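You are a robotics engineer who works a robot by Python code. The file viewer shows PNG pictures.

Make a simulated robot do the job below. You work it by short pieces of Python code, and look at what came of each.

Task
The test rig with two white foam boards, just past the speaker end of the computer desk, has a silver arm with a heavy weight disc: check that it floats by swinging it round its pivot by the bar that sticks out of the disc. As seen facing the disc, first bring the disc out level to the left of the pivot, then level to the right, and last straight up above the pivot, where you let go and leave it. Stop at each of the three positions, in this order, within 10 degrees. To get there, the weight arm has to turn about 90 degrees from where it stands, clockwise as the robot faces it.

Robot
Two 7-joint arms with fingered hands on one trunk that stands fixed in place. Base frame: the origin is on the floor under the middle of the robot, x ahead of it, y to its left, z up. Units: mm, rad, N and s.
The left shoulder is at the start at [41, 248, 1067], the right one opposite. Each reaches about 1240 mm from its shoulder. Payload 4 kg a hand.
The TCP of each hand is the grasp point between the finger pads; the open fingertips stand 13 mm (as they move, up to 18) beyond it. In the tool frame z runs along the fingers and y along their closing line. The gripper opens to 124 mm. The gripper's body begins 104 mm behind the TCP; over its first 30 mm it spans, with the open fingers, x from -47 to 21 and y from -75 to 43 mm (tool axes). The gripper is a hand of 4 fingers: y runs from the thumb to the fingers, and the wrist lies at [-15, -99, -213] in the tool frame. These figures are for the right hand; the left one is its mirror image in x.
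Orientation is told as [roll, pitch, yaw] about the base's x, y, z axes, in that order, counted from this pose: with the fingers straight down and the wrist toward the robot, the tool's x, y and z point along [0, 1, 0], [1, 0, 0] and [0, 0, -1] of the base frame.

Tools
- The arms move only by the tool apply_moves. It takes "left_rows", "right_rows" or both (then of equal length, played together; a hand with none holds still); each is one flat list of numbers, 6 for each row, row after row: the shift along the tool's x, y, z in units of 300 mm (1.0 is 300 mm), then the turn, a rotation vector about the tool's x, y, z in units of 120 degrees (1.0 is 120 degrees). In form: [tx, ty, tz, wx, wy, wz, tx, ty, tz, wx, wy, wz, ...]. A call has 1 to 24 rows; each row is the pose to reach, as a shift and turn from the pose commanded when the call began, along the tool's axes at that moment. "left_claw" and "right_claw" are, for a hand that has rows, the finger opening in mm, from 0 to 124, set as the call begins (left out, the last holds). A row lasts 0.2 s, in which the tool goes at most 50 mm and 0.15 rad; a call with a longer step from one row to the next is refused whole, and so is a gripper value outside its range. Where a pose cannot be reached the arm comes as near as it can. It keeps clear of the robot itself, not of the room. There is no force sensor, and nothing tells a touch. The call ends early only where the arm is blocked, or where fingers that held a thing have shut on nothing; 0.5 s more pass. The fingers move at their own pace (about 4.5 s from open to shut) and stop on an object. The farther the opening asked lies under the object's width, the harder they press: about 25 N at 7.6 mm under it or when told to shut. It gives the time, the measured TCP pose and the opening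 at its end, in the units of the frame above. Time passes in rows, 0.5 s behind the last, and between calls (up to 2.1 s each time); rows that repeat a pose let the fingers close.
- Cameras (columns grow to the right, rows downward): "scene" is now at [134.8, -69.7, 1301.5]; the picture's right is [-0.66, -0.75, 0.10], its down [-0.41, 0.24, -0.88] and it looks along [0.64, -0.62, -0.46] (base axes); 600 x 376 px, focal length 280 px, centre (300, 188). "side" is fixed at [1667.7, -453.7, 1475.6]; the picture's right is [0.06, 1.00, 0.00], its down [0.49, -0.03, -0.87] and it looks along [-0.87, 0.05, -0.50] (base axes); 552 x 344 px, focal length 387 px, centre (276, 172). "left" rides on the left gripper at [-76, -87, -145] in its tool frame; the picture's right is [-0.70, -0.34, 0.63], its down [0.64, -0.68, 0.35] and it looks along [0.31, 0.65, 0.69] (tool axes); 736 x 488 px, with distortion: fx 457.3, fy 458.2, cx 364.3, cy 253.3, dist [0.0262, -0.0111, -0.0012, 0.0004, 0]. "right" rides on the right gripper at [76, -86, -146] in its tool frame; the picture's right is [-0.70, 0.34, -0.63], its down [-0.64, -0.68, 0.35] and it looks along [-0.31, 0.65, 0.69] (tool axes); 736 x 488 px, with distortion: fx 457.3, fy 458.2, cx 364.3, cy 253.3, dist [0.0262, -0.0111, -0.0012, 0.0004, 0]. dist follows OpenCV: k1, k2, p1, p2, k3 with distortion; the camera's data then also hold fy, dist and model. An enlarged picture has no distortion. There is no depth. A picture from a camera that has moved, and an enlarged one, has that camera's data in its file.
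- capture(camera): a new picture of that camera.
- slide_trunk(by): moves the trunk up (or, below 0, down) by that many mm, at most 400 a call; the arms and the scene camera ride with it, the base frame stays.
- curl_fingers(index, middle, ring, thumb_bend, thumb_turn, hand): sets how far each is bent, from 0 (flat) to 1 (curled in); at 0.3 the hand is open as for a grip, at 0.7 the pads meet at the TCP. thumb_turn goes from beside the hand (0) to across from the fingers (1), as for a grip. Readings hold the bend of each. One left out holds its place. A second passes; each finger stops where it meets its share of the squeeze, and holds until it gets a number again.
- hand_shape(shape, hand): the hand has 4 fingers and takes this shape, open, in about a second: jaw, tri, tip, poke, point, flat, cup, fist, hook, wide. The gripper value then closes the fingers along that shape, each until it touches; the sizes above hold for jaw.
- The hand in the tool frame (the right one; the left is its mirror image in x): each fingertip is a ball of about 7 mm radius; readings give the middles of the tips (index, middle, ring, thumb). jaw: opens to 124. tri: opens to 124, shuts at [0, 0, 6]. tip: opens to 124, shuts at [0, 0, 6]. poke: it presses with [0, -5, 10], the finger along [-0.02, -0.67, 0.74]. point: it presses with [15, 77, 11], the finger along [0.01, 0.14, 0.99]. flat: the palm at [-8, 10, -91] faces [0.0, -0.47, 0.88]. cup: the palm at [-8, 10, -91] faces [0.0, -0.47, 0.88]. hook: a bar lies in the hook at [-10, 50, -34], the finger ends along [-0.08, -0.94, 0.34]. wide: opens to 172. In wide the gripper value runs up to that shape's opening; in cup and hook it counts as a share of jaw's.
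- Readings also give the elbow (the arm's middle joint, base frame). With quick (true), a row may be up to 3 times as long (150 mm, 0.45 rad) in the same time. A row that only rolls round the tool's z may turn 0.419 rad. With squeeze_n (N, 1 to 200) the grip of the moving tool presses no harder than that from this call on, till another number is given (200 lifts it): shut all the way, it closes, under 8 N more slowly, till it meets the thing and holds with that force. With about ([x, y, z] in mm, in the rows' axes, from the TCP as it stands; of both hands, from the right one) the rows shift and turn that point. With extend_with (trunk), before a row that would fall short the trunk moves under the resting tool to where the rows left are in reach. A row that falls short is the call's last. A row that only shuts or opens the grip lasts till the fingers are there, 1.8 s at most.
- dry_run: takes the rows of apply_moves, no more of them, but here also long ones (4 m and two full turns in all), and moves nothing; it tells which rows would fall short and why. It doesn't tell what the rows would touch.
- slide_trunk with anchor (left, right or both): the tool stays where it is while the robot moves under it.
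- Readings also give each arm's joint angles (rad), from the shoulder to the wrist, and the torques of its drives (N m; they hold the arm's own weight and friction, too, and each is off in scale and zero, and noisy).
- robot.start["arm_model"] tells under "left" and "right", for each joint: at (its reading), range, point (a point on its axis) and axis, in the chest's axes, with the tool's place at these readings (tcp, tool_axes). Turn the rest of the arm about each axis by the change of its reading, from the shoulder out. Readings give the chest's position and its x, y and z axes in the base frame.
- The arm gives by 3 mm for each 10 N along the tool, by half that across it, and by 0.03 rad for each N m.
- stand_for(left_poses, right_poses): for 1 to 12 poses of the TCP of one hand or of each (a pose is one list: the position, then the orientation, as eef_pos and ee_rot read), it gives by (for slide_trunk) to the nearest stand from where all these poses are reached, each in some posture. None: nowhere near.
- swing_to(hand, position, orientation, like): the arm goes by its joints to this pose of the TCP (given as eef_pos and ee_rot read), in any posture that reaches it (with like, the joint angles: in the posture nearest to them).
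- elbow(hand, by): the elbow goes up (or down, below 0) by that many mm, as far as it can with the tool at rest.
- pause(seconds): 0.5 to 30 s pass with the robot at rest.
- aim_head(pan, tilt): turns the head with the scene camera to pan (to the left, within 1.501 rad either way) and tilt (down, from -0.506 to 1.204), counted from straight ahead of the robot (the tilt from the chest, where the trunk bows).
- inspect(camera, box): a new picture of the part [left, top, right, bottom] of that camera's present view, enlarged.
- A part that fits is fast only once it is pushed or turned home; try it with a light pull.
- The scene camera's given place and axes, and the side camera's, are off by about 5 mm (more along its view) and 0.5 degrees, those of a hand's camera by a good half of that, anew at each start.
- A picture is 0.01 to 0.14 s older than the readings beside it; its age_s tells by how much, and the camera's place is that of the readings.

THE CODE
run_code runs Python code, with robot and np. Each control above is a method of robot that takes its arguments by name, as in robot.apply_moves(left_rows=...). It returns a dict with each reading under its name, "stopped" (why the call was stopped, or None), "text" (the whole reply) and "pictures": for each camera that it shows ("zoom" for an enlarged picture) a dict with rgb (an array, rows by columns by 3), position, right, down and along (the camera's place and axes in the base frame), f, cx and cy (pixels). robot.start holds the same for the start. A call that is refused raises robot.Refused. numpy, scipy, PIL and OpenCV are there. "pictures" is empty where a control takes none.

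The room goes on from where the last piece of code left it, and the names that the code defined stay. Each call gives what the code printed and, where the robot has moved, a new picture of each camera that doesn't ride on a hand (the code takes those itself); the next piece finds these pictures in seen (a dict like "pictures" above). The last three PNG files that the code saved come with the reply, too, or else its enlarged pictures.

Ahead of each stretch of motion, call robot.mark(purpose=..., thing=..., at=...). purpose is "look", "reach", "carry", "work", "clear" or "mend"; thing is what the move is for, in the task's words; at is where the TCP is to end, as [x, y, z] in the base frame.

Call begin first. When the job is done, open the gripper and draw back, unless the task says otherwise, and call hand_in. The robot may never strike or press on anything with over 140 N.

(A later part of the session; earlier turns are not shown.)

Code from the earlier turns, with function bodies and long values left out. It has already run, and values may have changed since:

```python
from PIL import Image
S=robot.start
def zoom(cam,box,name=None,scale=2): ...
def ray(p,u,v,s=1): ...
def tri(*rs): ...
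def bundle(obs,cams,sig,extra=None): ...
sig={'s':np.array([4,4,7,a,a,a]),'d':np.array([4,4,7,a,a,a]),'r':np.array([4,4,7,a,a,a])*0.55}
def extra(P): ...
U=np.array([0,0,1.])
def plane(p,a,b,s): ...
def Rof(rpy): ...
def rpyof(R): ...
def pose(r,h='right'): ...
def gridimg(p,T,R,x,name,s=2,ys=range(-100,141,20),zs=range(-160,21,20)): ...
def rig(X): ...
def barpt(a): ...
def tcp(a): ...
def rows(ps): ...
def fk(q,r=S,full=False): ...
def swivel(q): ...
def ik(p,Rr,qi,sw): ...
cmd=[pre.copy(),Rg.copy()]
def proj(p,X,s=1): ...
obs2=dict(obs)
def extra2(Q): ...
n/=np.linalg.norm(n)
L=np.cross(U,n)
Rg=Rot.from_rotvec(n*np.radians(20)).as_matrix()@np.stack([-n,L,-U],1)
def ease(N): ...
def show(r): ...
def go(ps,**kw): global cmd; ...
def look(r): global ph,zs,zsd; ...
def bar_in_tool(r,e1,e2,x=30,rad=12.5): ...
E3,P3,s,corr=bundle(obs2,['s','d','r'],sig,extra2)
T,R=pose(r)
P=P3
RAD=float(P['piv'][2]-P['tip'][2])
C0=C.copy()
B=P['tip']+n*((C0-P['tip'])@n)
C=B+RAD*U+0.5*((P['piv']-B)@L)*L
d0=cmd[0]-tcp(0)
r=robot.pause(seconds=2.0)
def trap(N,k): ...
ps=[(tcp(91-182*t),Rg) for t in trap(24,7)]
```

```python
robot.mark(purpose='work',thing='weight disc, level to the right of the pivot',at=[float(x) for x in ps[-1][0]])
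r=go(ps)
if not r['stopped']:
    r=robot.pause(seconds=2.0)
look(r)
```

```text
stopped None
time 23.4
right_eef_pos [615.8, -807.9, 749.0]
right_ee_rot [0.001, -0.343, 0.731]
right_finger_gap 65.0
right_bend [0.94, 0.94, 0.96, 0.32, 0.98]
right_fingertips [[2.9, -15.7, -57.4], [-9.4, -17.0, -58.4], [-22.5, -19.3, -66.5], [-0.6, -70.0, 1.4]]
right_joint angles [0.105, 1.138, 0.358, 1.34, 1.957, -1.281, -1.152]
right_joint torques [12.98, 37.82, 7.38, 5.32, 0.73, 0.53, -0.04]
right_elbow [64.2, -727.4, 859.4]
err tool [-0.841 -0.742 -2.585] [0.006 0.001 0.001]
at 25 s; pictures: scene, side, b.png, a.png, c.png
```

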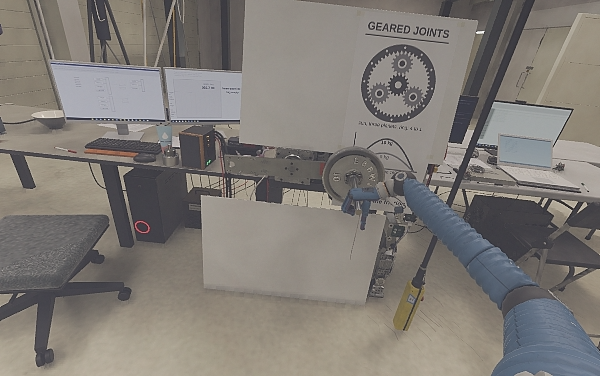

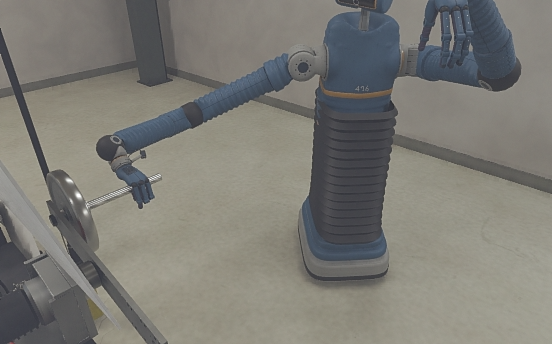

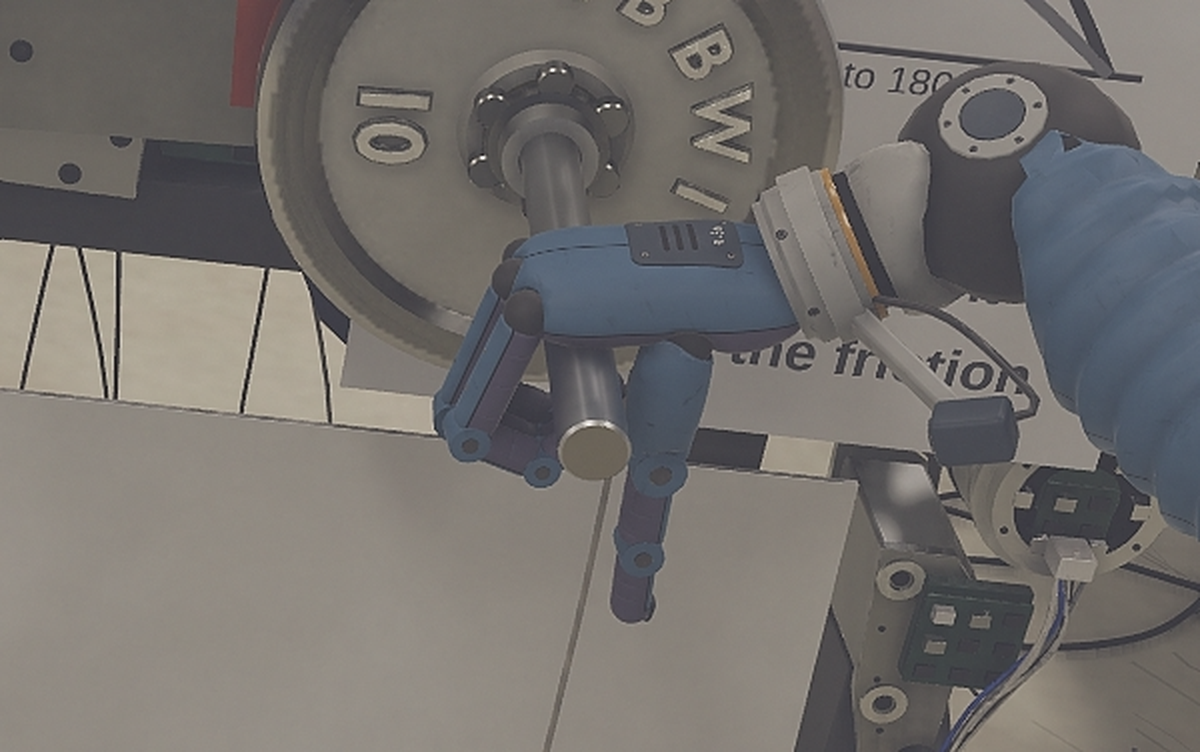

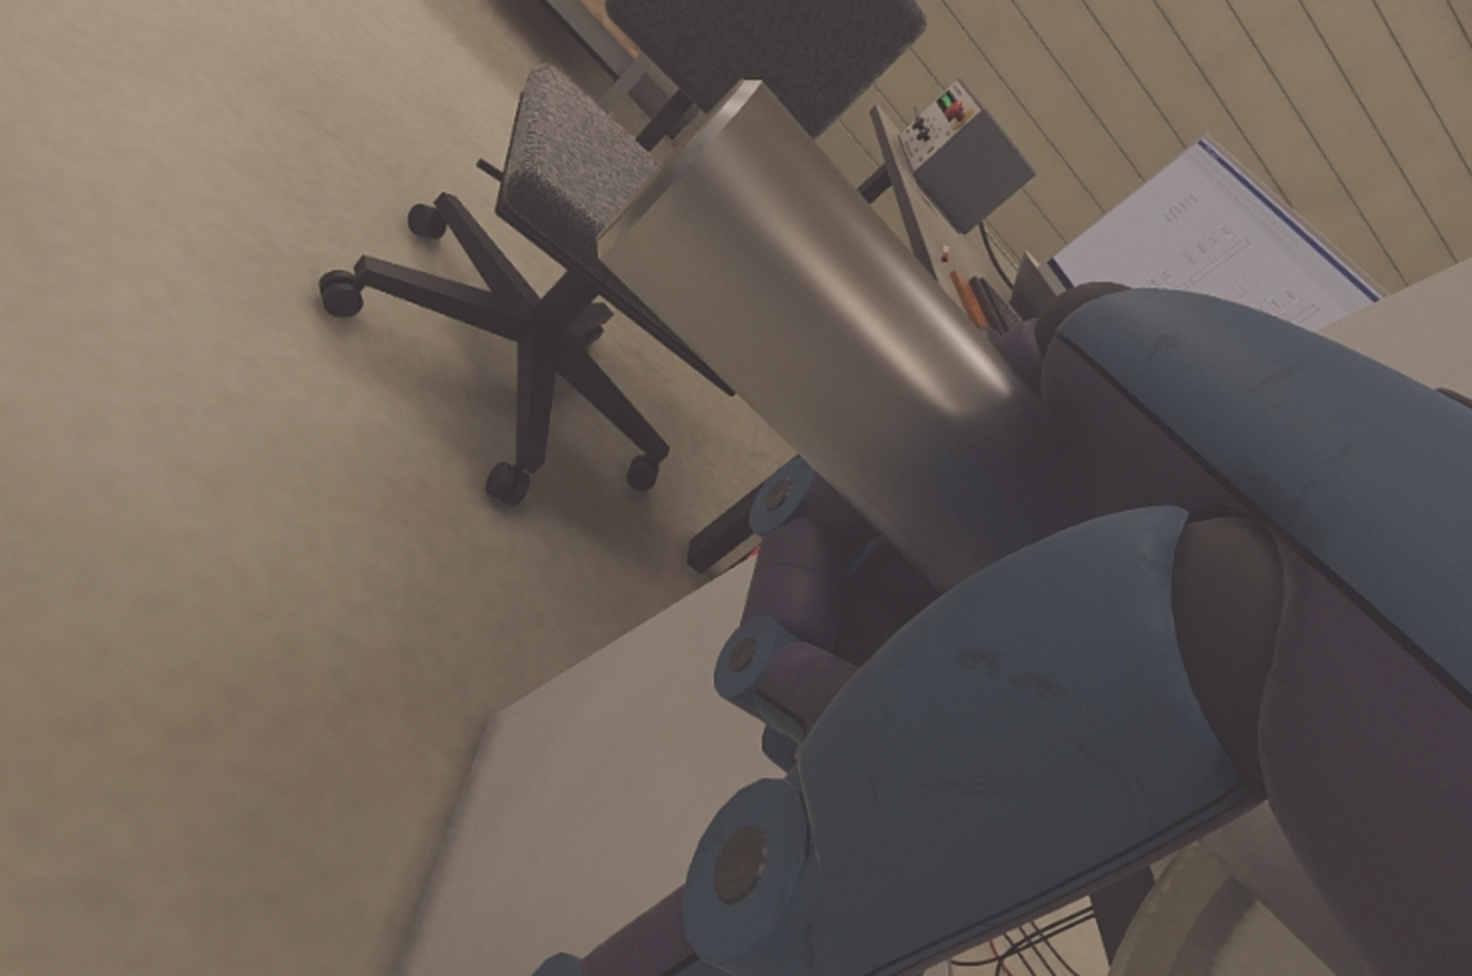

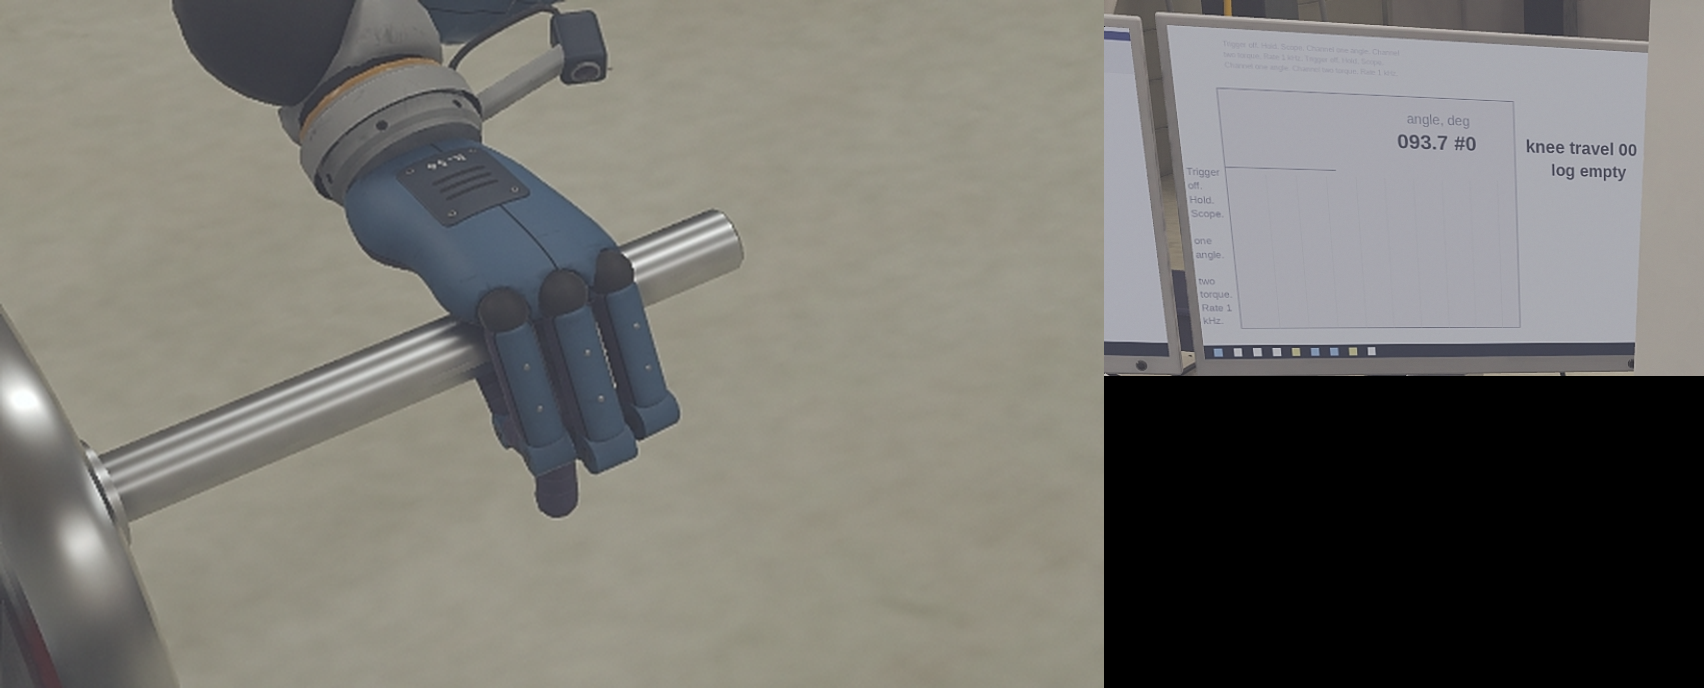

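```python
bt=bar_in_tool(r,((762,82),(1040,400)),((600,260),(943,592))); T,R=pose(r); X=T+R@[0,*bt]-C
print(bt,'radius',np.hypot(X@L,X[2]),'angle',np.degrees(np.arctan2(-X@L,-X[2])))
ps=[(tcp(-91-89.5*t),Rg) for t in ease(20)]
d=robot.dry_run(right_rows=rows(ps))['text']; print(d); assert 'every row is in reach' in d
robot.mark(purpose='work',thing='weight disc, straight up above the pivot',at=[float(x) for x in ps[-1][0]])
r=go(ps)
look(r)
```

```text
[  4.436 -84.445] radius 260.69341590280624 angle 93.89991608235998
every row is in reach
right fingertips at the last pose, as now bent (base frame): [[783.0, -653.0, 1051.0], [791.0, -663.0, 1050.0], [796.0, -676.0, 1058.0], [763.0, -675.0, 977.0]]
stopped None
time 29.8
right_eef_pos [811.9, -632.0, 1002.2]
right_ee_rot [0.001, -0.353, 0.731]
right_finger_gap 64.6
right_bend [0.94, 0.94, 0.95, 0.32, 0.98]
right_fingertips [[2.9, -15.7, -57.4], [-10.3, -17.4, -57.8], [-23.1, -20.2, -66.3], [-0.6, -70.0, 1.4]]
right_joint angles [1.087, 1.056, -0.312, 1.347, 1.707, -1.347, -0.667]
right_joint torques [34.55, 19.56, 6.61, 6.15, 1.52, 1.08, 0.22]
right_elbow [276.5, -696.1, 938.2]
err tool [-0.969  0.572 -0.487] [-0.004  0.001  0.001]
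at 30 s; pictures: scene, side, b.png, a.png, c.png
```

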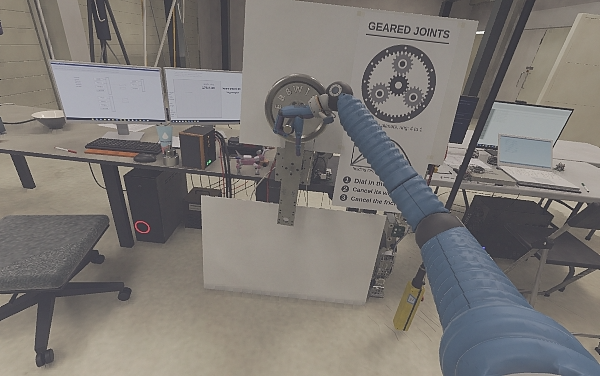

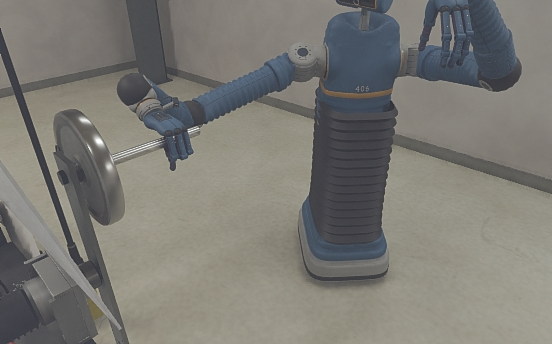

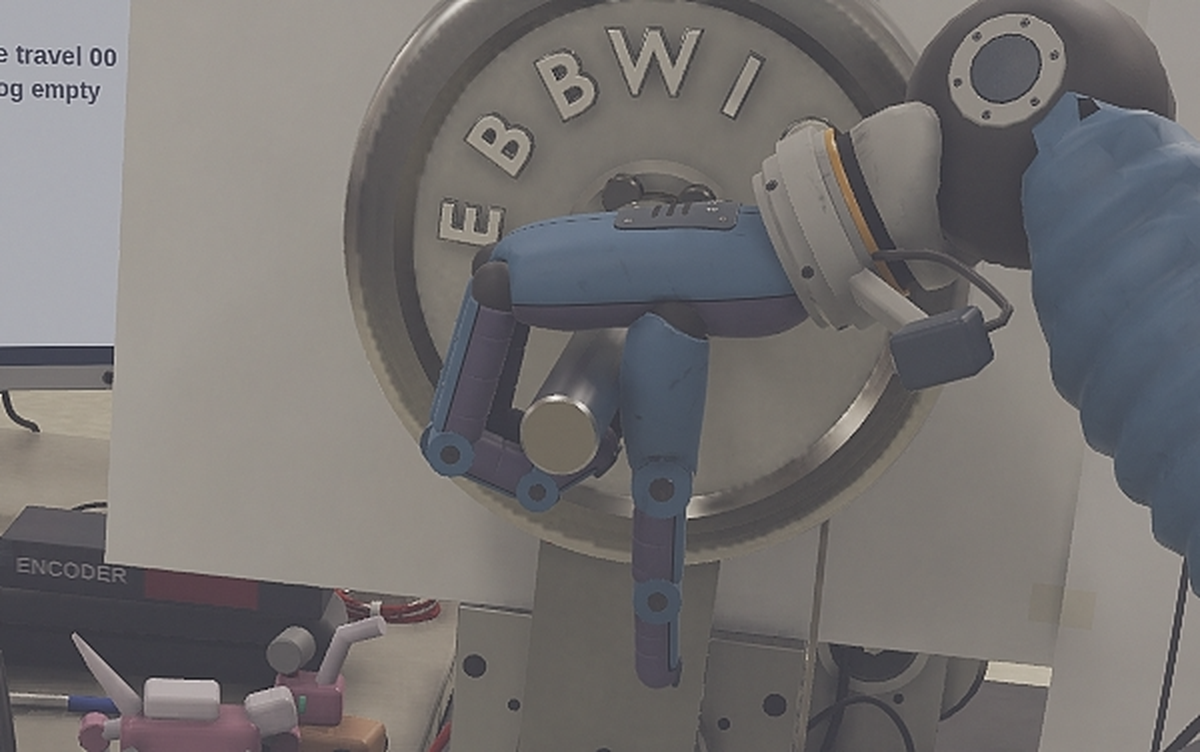

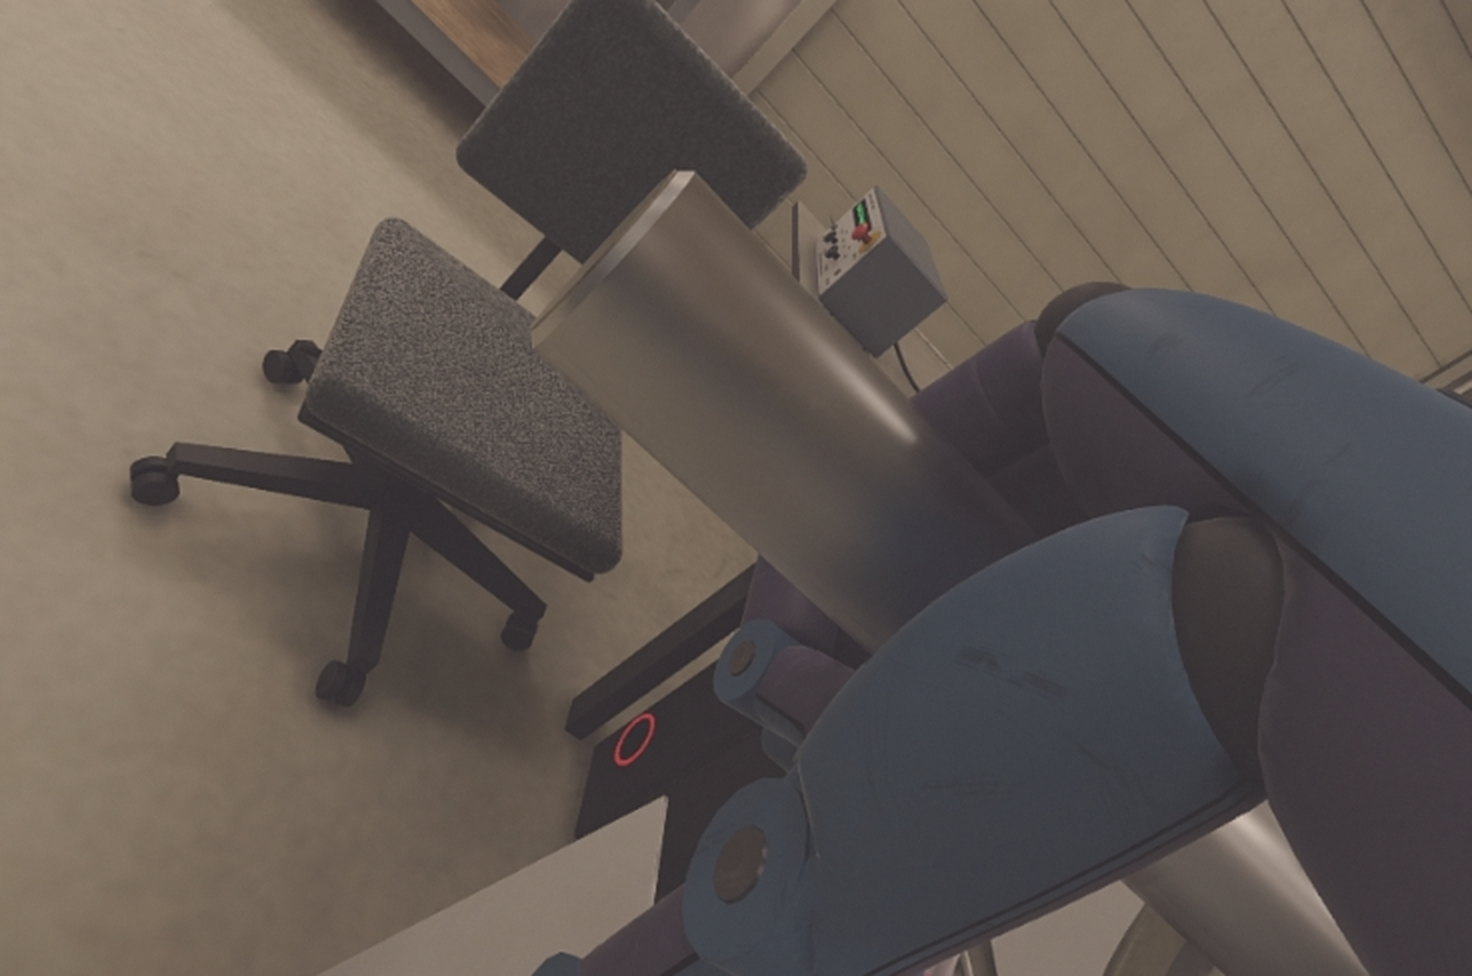

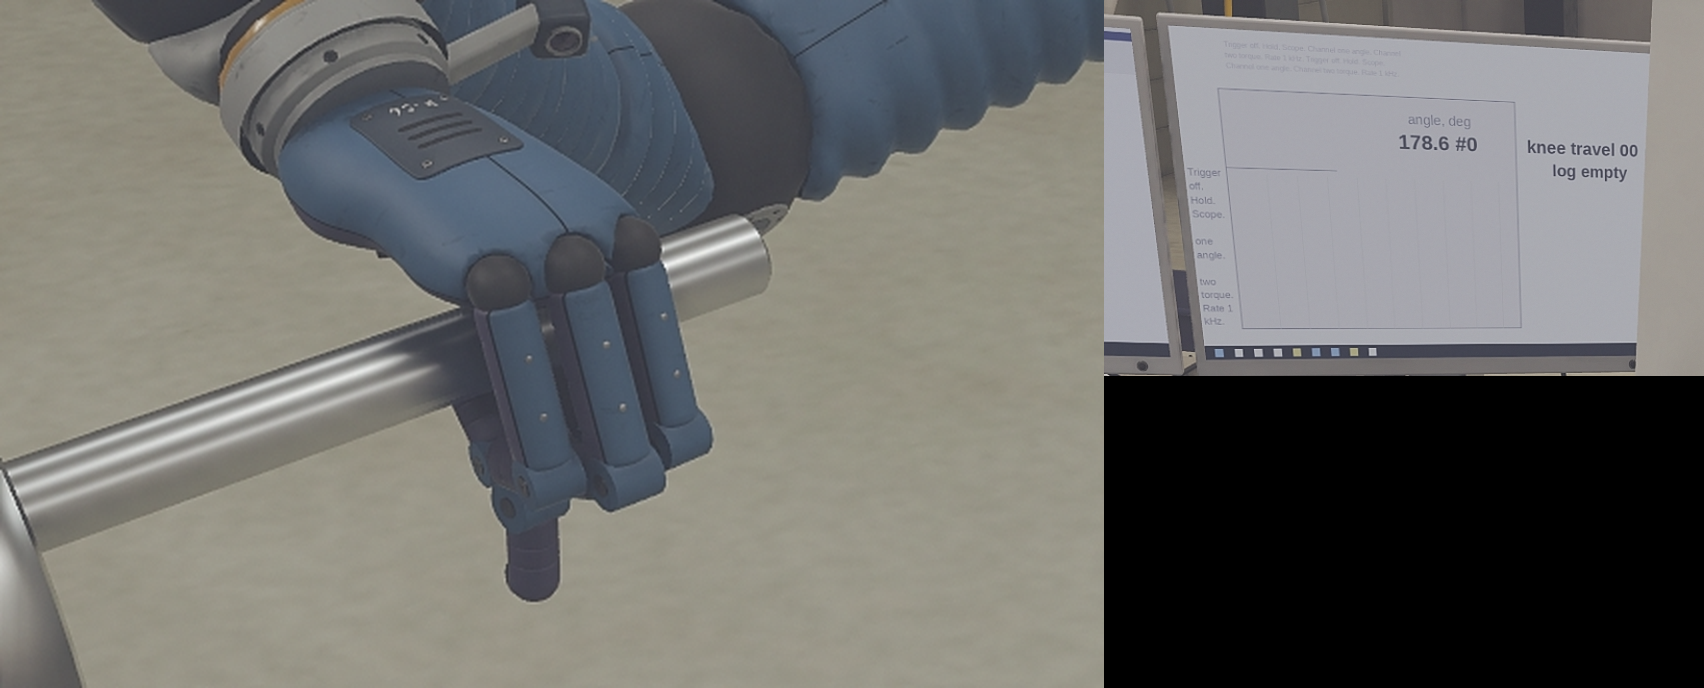

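```python
print(bar_in_tool(r,((695,173),(1035,538)),((532,344),(878,652))))
back=cmd[0]+Rg@np.array([200,-20,-60.])
robot.mark(purpose='clear',thing='bar that sticks out of the disc',at=[float(x) for x in back])
r=robot.curl_fingers(hand='right',index=0.3,middle=0.3,ring=0.3); print(r['right_bend'])
if max(r['right_bend'][:3])>0.6: r=robot.pause(seconds=1.5)
show(r); look(r)
```

```text
[ -3.015 -74.963]
[0.84, 0.84, 0.86, 0.32, 0.98]
stopped None
time 33.0
right_eef_pos [811.7, -632.3, 1002.5]
right_ee_rot [0.001, -0.351, 0.731]
right_finger_gap 75.3
right_bend [0.7, 0.68, 0.73, 0.32, 0.98]
right_fingertips [[6.1, 20.2, -12.5], [-10.0, 19.7, -7.8], [-25.5, 8.5, -17.2], [-0.6, -70.0, 1.4]]
right_joint angles [1.087, 1.056, -0.314, 1.347, 1.705, -1.349, -0.667]
right_joint torques [36.55, 21.69, 6.81, 7.51, 1.28, 1.2, 0.25]
right_elbow [276.5, -696.1, 938.2]
at 33 s; pictures: scene, side, b.png, a.png, c.png
```

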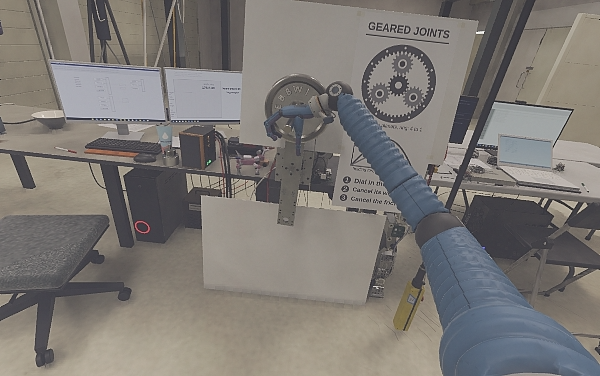

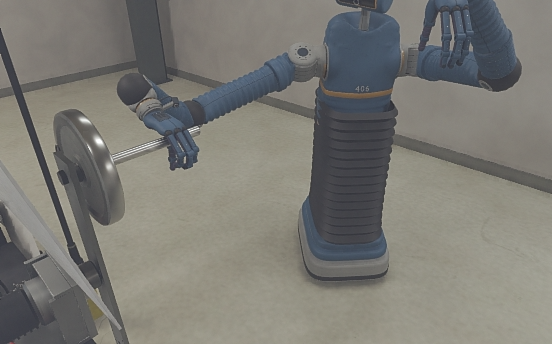

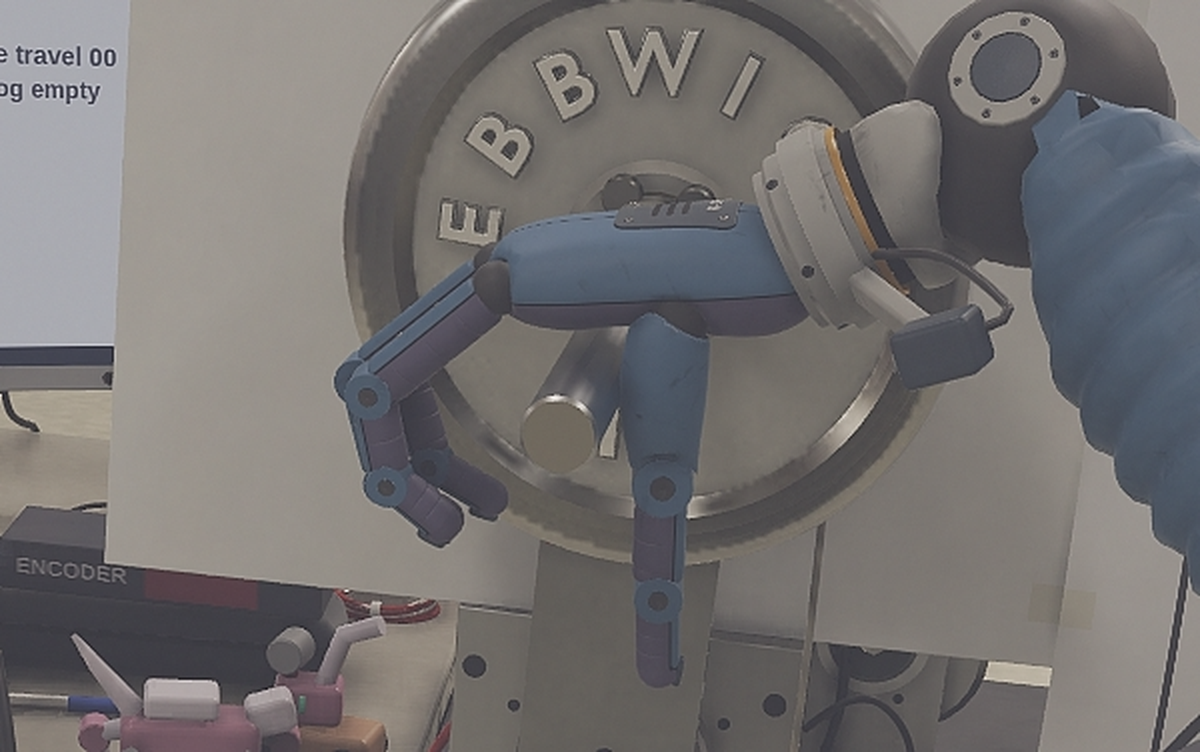

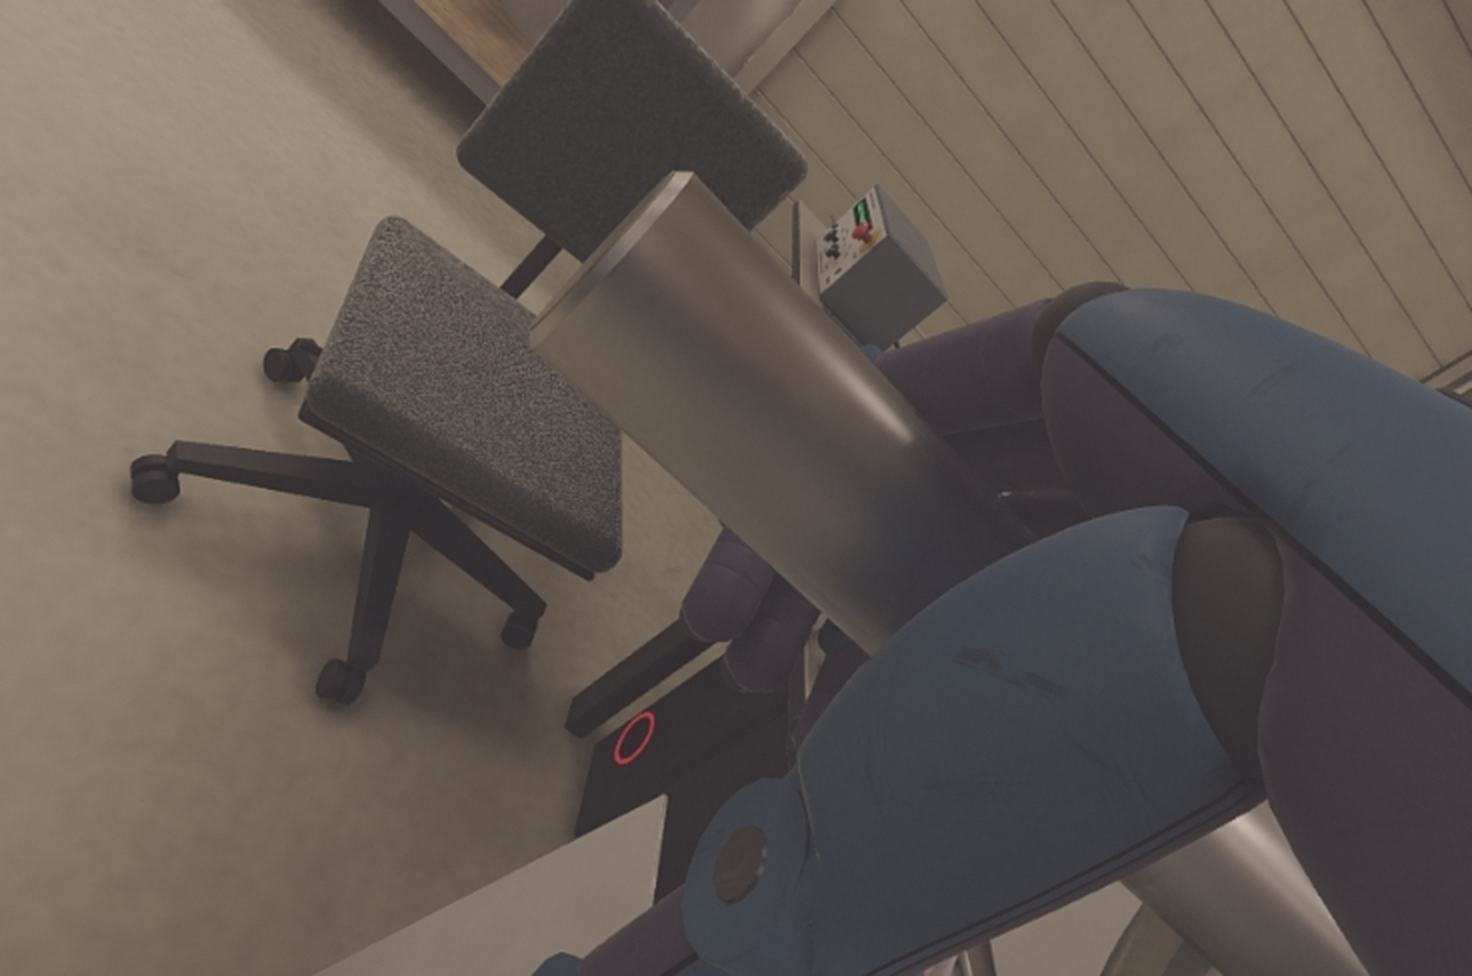

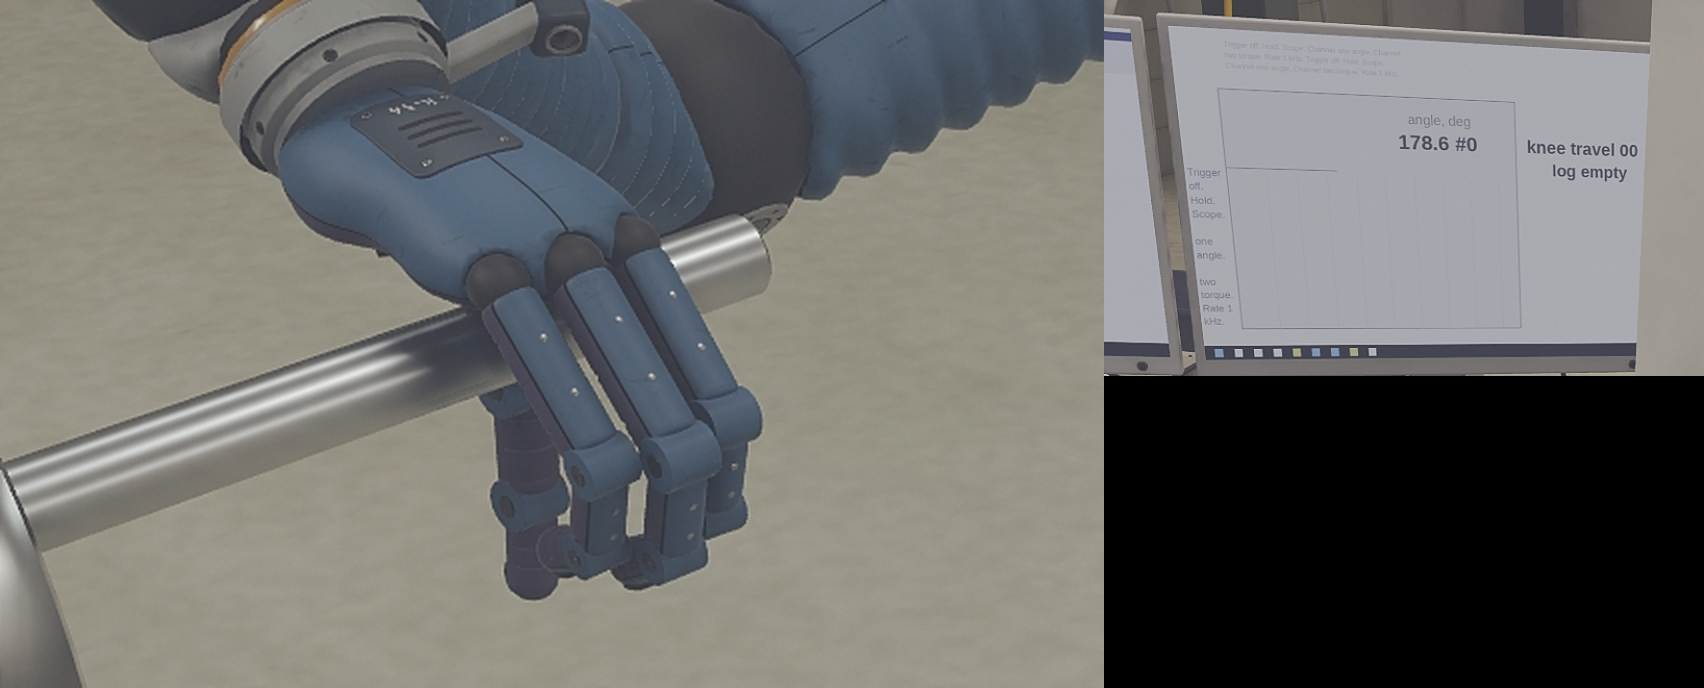

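```python
def ss(x): x=min(max(x,0),1); return x*x*(3-2*x)
ps=[]
for t in ease(12):
    x=240*t; k=1-np.exp(-x/20); k2=ss((x-120)/120)
    ps.append((cmd[0]+Rg@np.array([x,-7*k-13*k2,-15*k-35*k2]),Rg))
d=robot.dry_run(right_rows=rows(ps))['text']; print(d); assert 'every row is in reach' in d
robot.mark(purpose='clear',thing='bar that sticks out of the disc',at=[float(x) for x in ps[-1][0]])
r=go(ps)
m=zoom('scene',[155,65,251,125],'a.png',1)
sc=robot.capture(camera='scene')['pictures']['scene']
Image.fromarray(np.concatenate([S['pictures']['scene']['rgb'],sc['rgb']],0)).resize((1200,1504),Image.LANCZOS).save('b.png')
```

```text
every row is in reach
right fingertips at the last pose, as now bent (base frame): [[631.0, -463.0, 1060.0], [642.0, -474.0, 1056.0], [643.0, -493.0, 1061.0], [576.0, -520.0, 1017.0]]
stopped None
time 36.8
right_eef_pos [624.1, -476.5, 1040.9]
right_ee_rot [0.001, -0.351, 0.731]
right_finger_gap 117.8
right_bend [0.34, 0.3, 0.3, 0.22, 0.98]
right_fingertips [[7.3, 64.0, 5.0], [-8.8, 68.4, 5.1], [-25.4, 70.2, 0.5], [-0.6, -70.0, 1.4]]
right_joint angles [0.539, 1.415, 0.03, 2.012, 1.859, -1.044, -0.264]
right_joint torques [17.76, 30.81, 7.53, 0.59, 0.84, 1.05, 0.2]
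right_elbow [104.0, -759.7, 1006.2]
err tool [0.203 0.12  0.885] [-0.002  0.001  0.001]
at 37 s; pictures: scene, side, a.png, b.png
```

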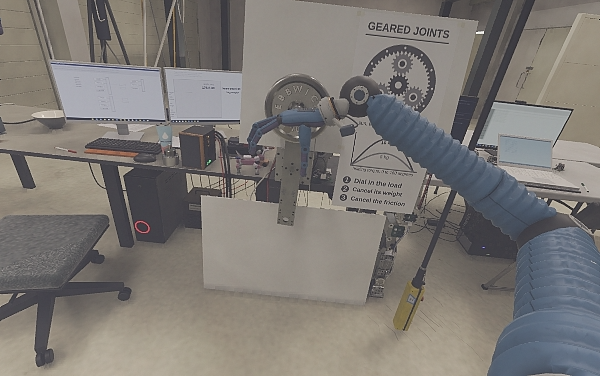

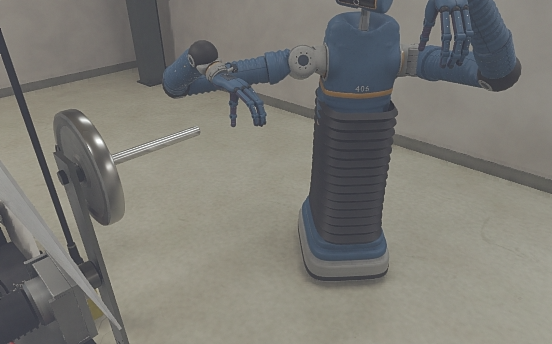

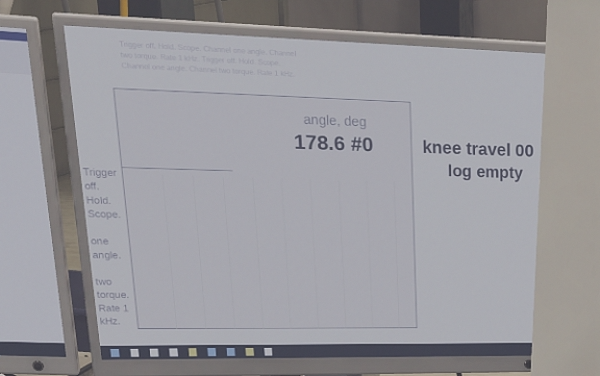

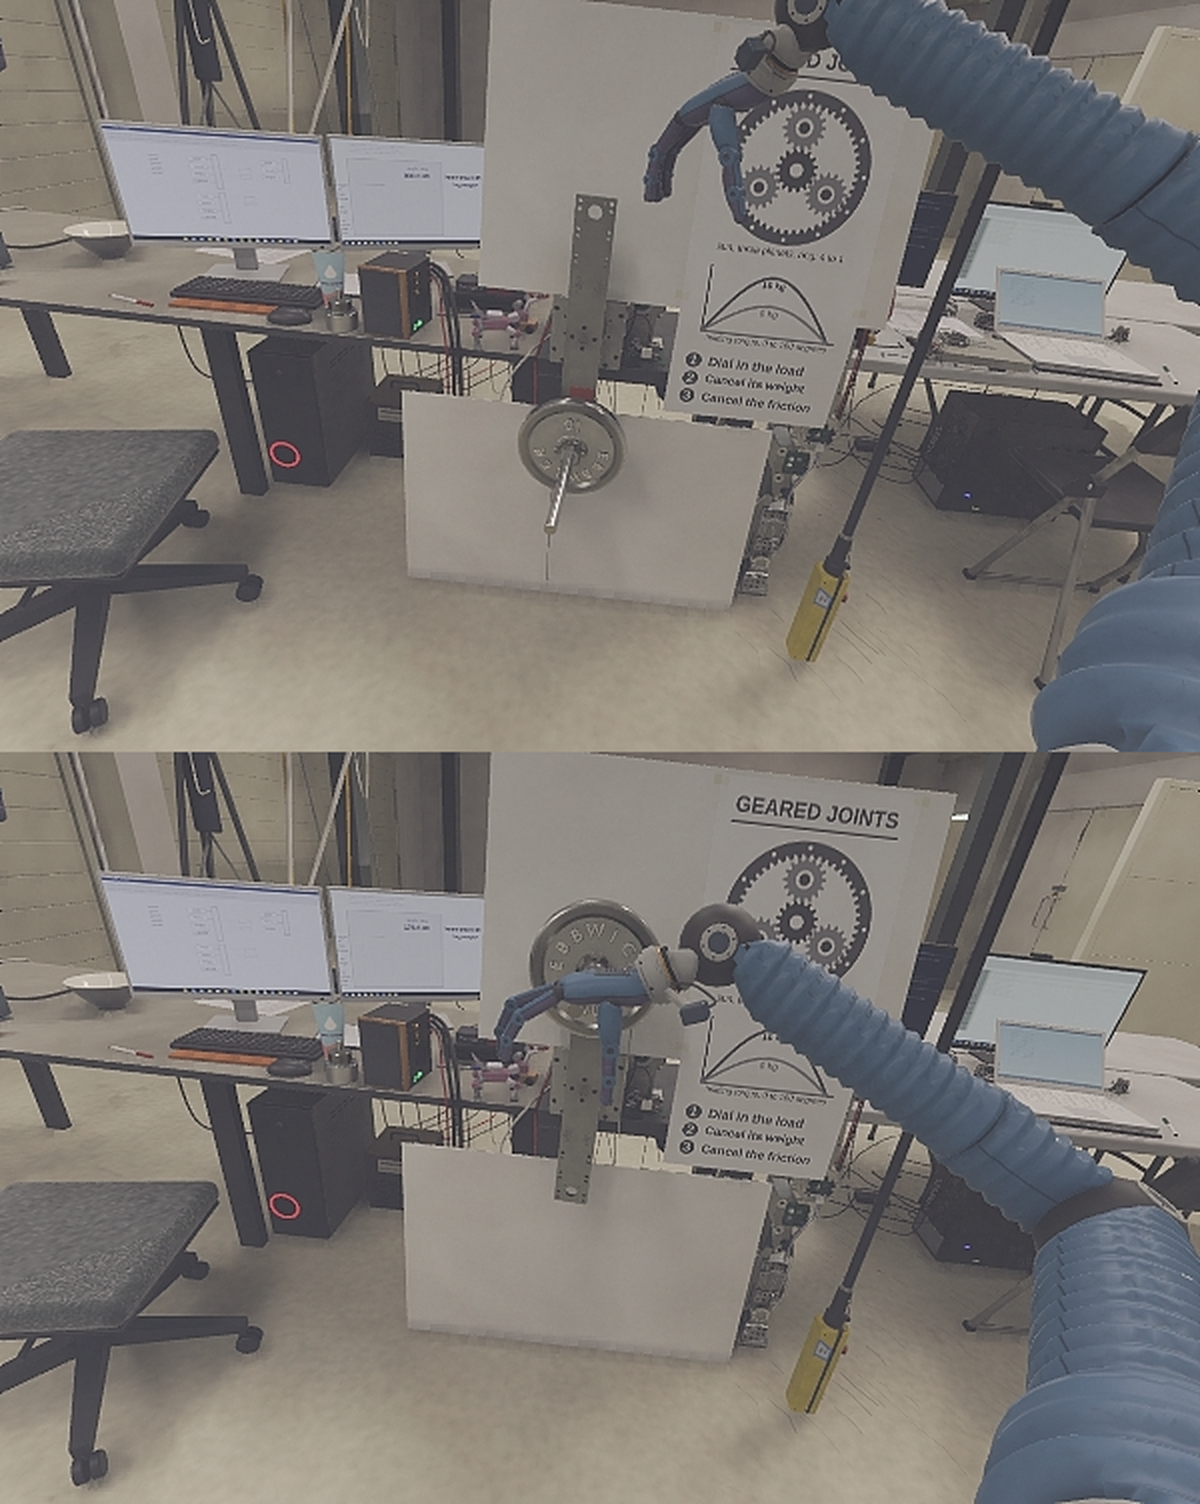

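Request:
hand_in()

```text
Handed in.
```

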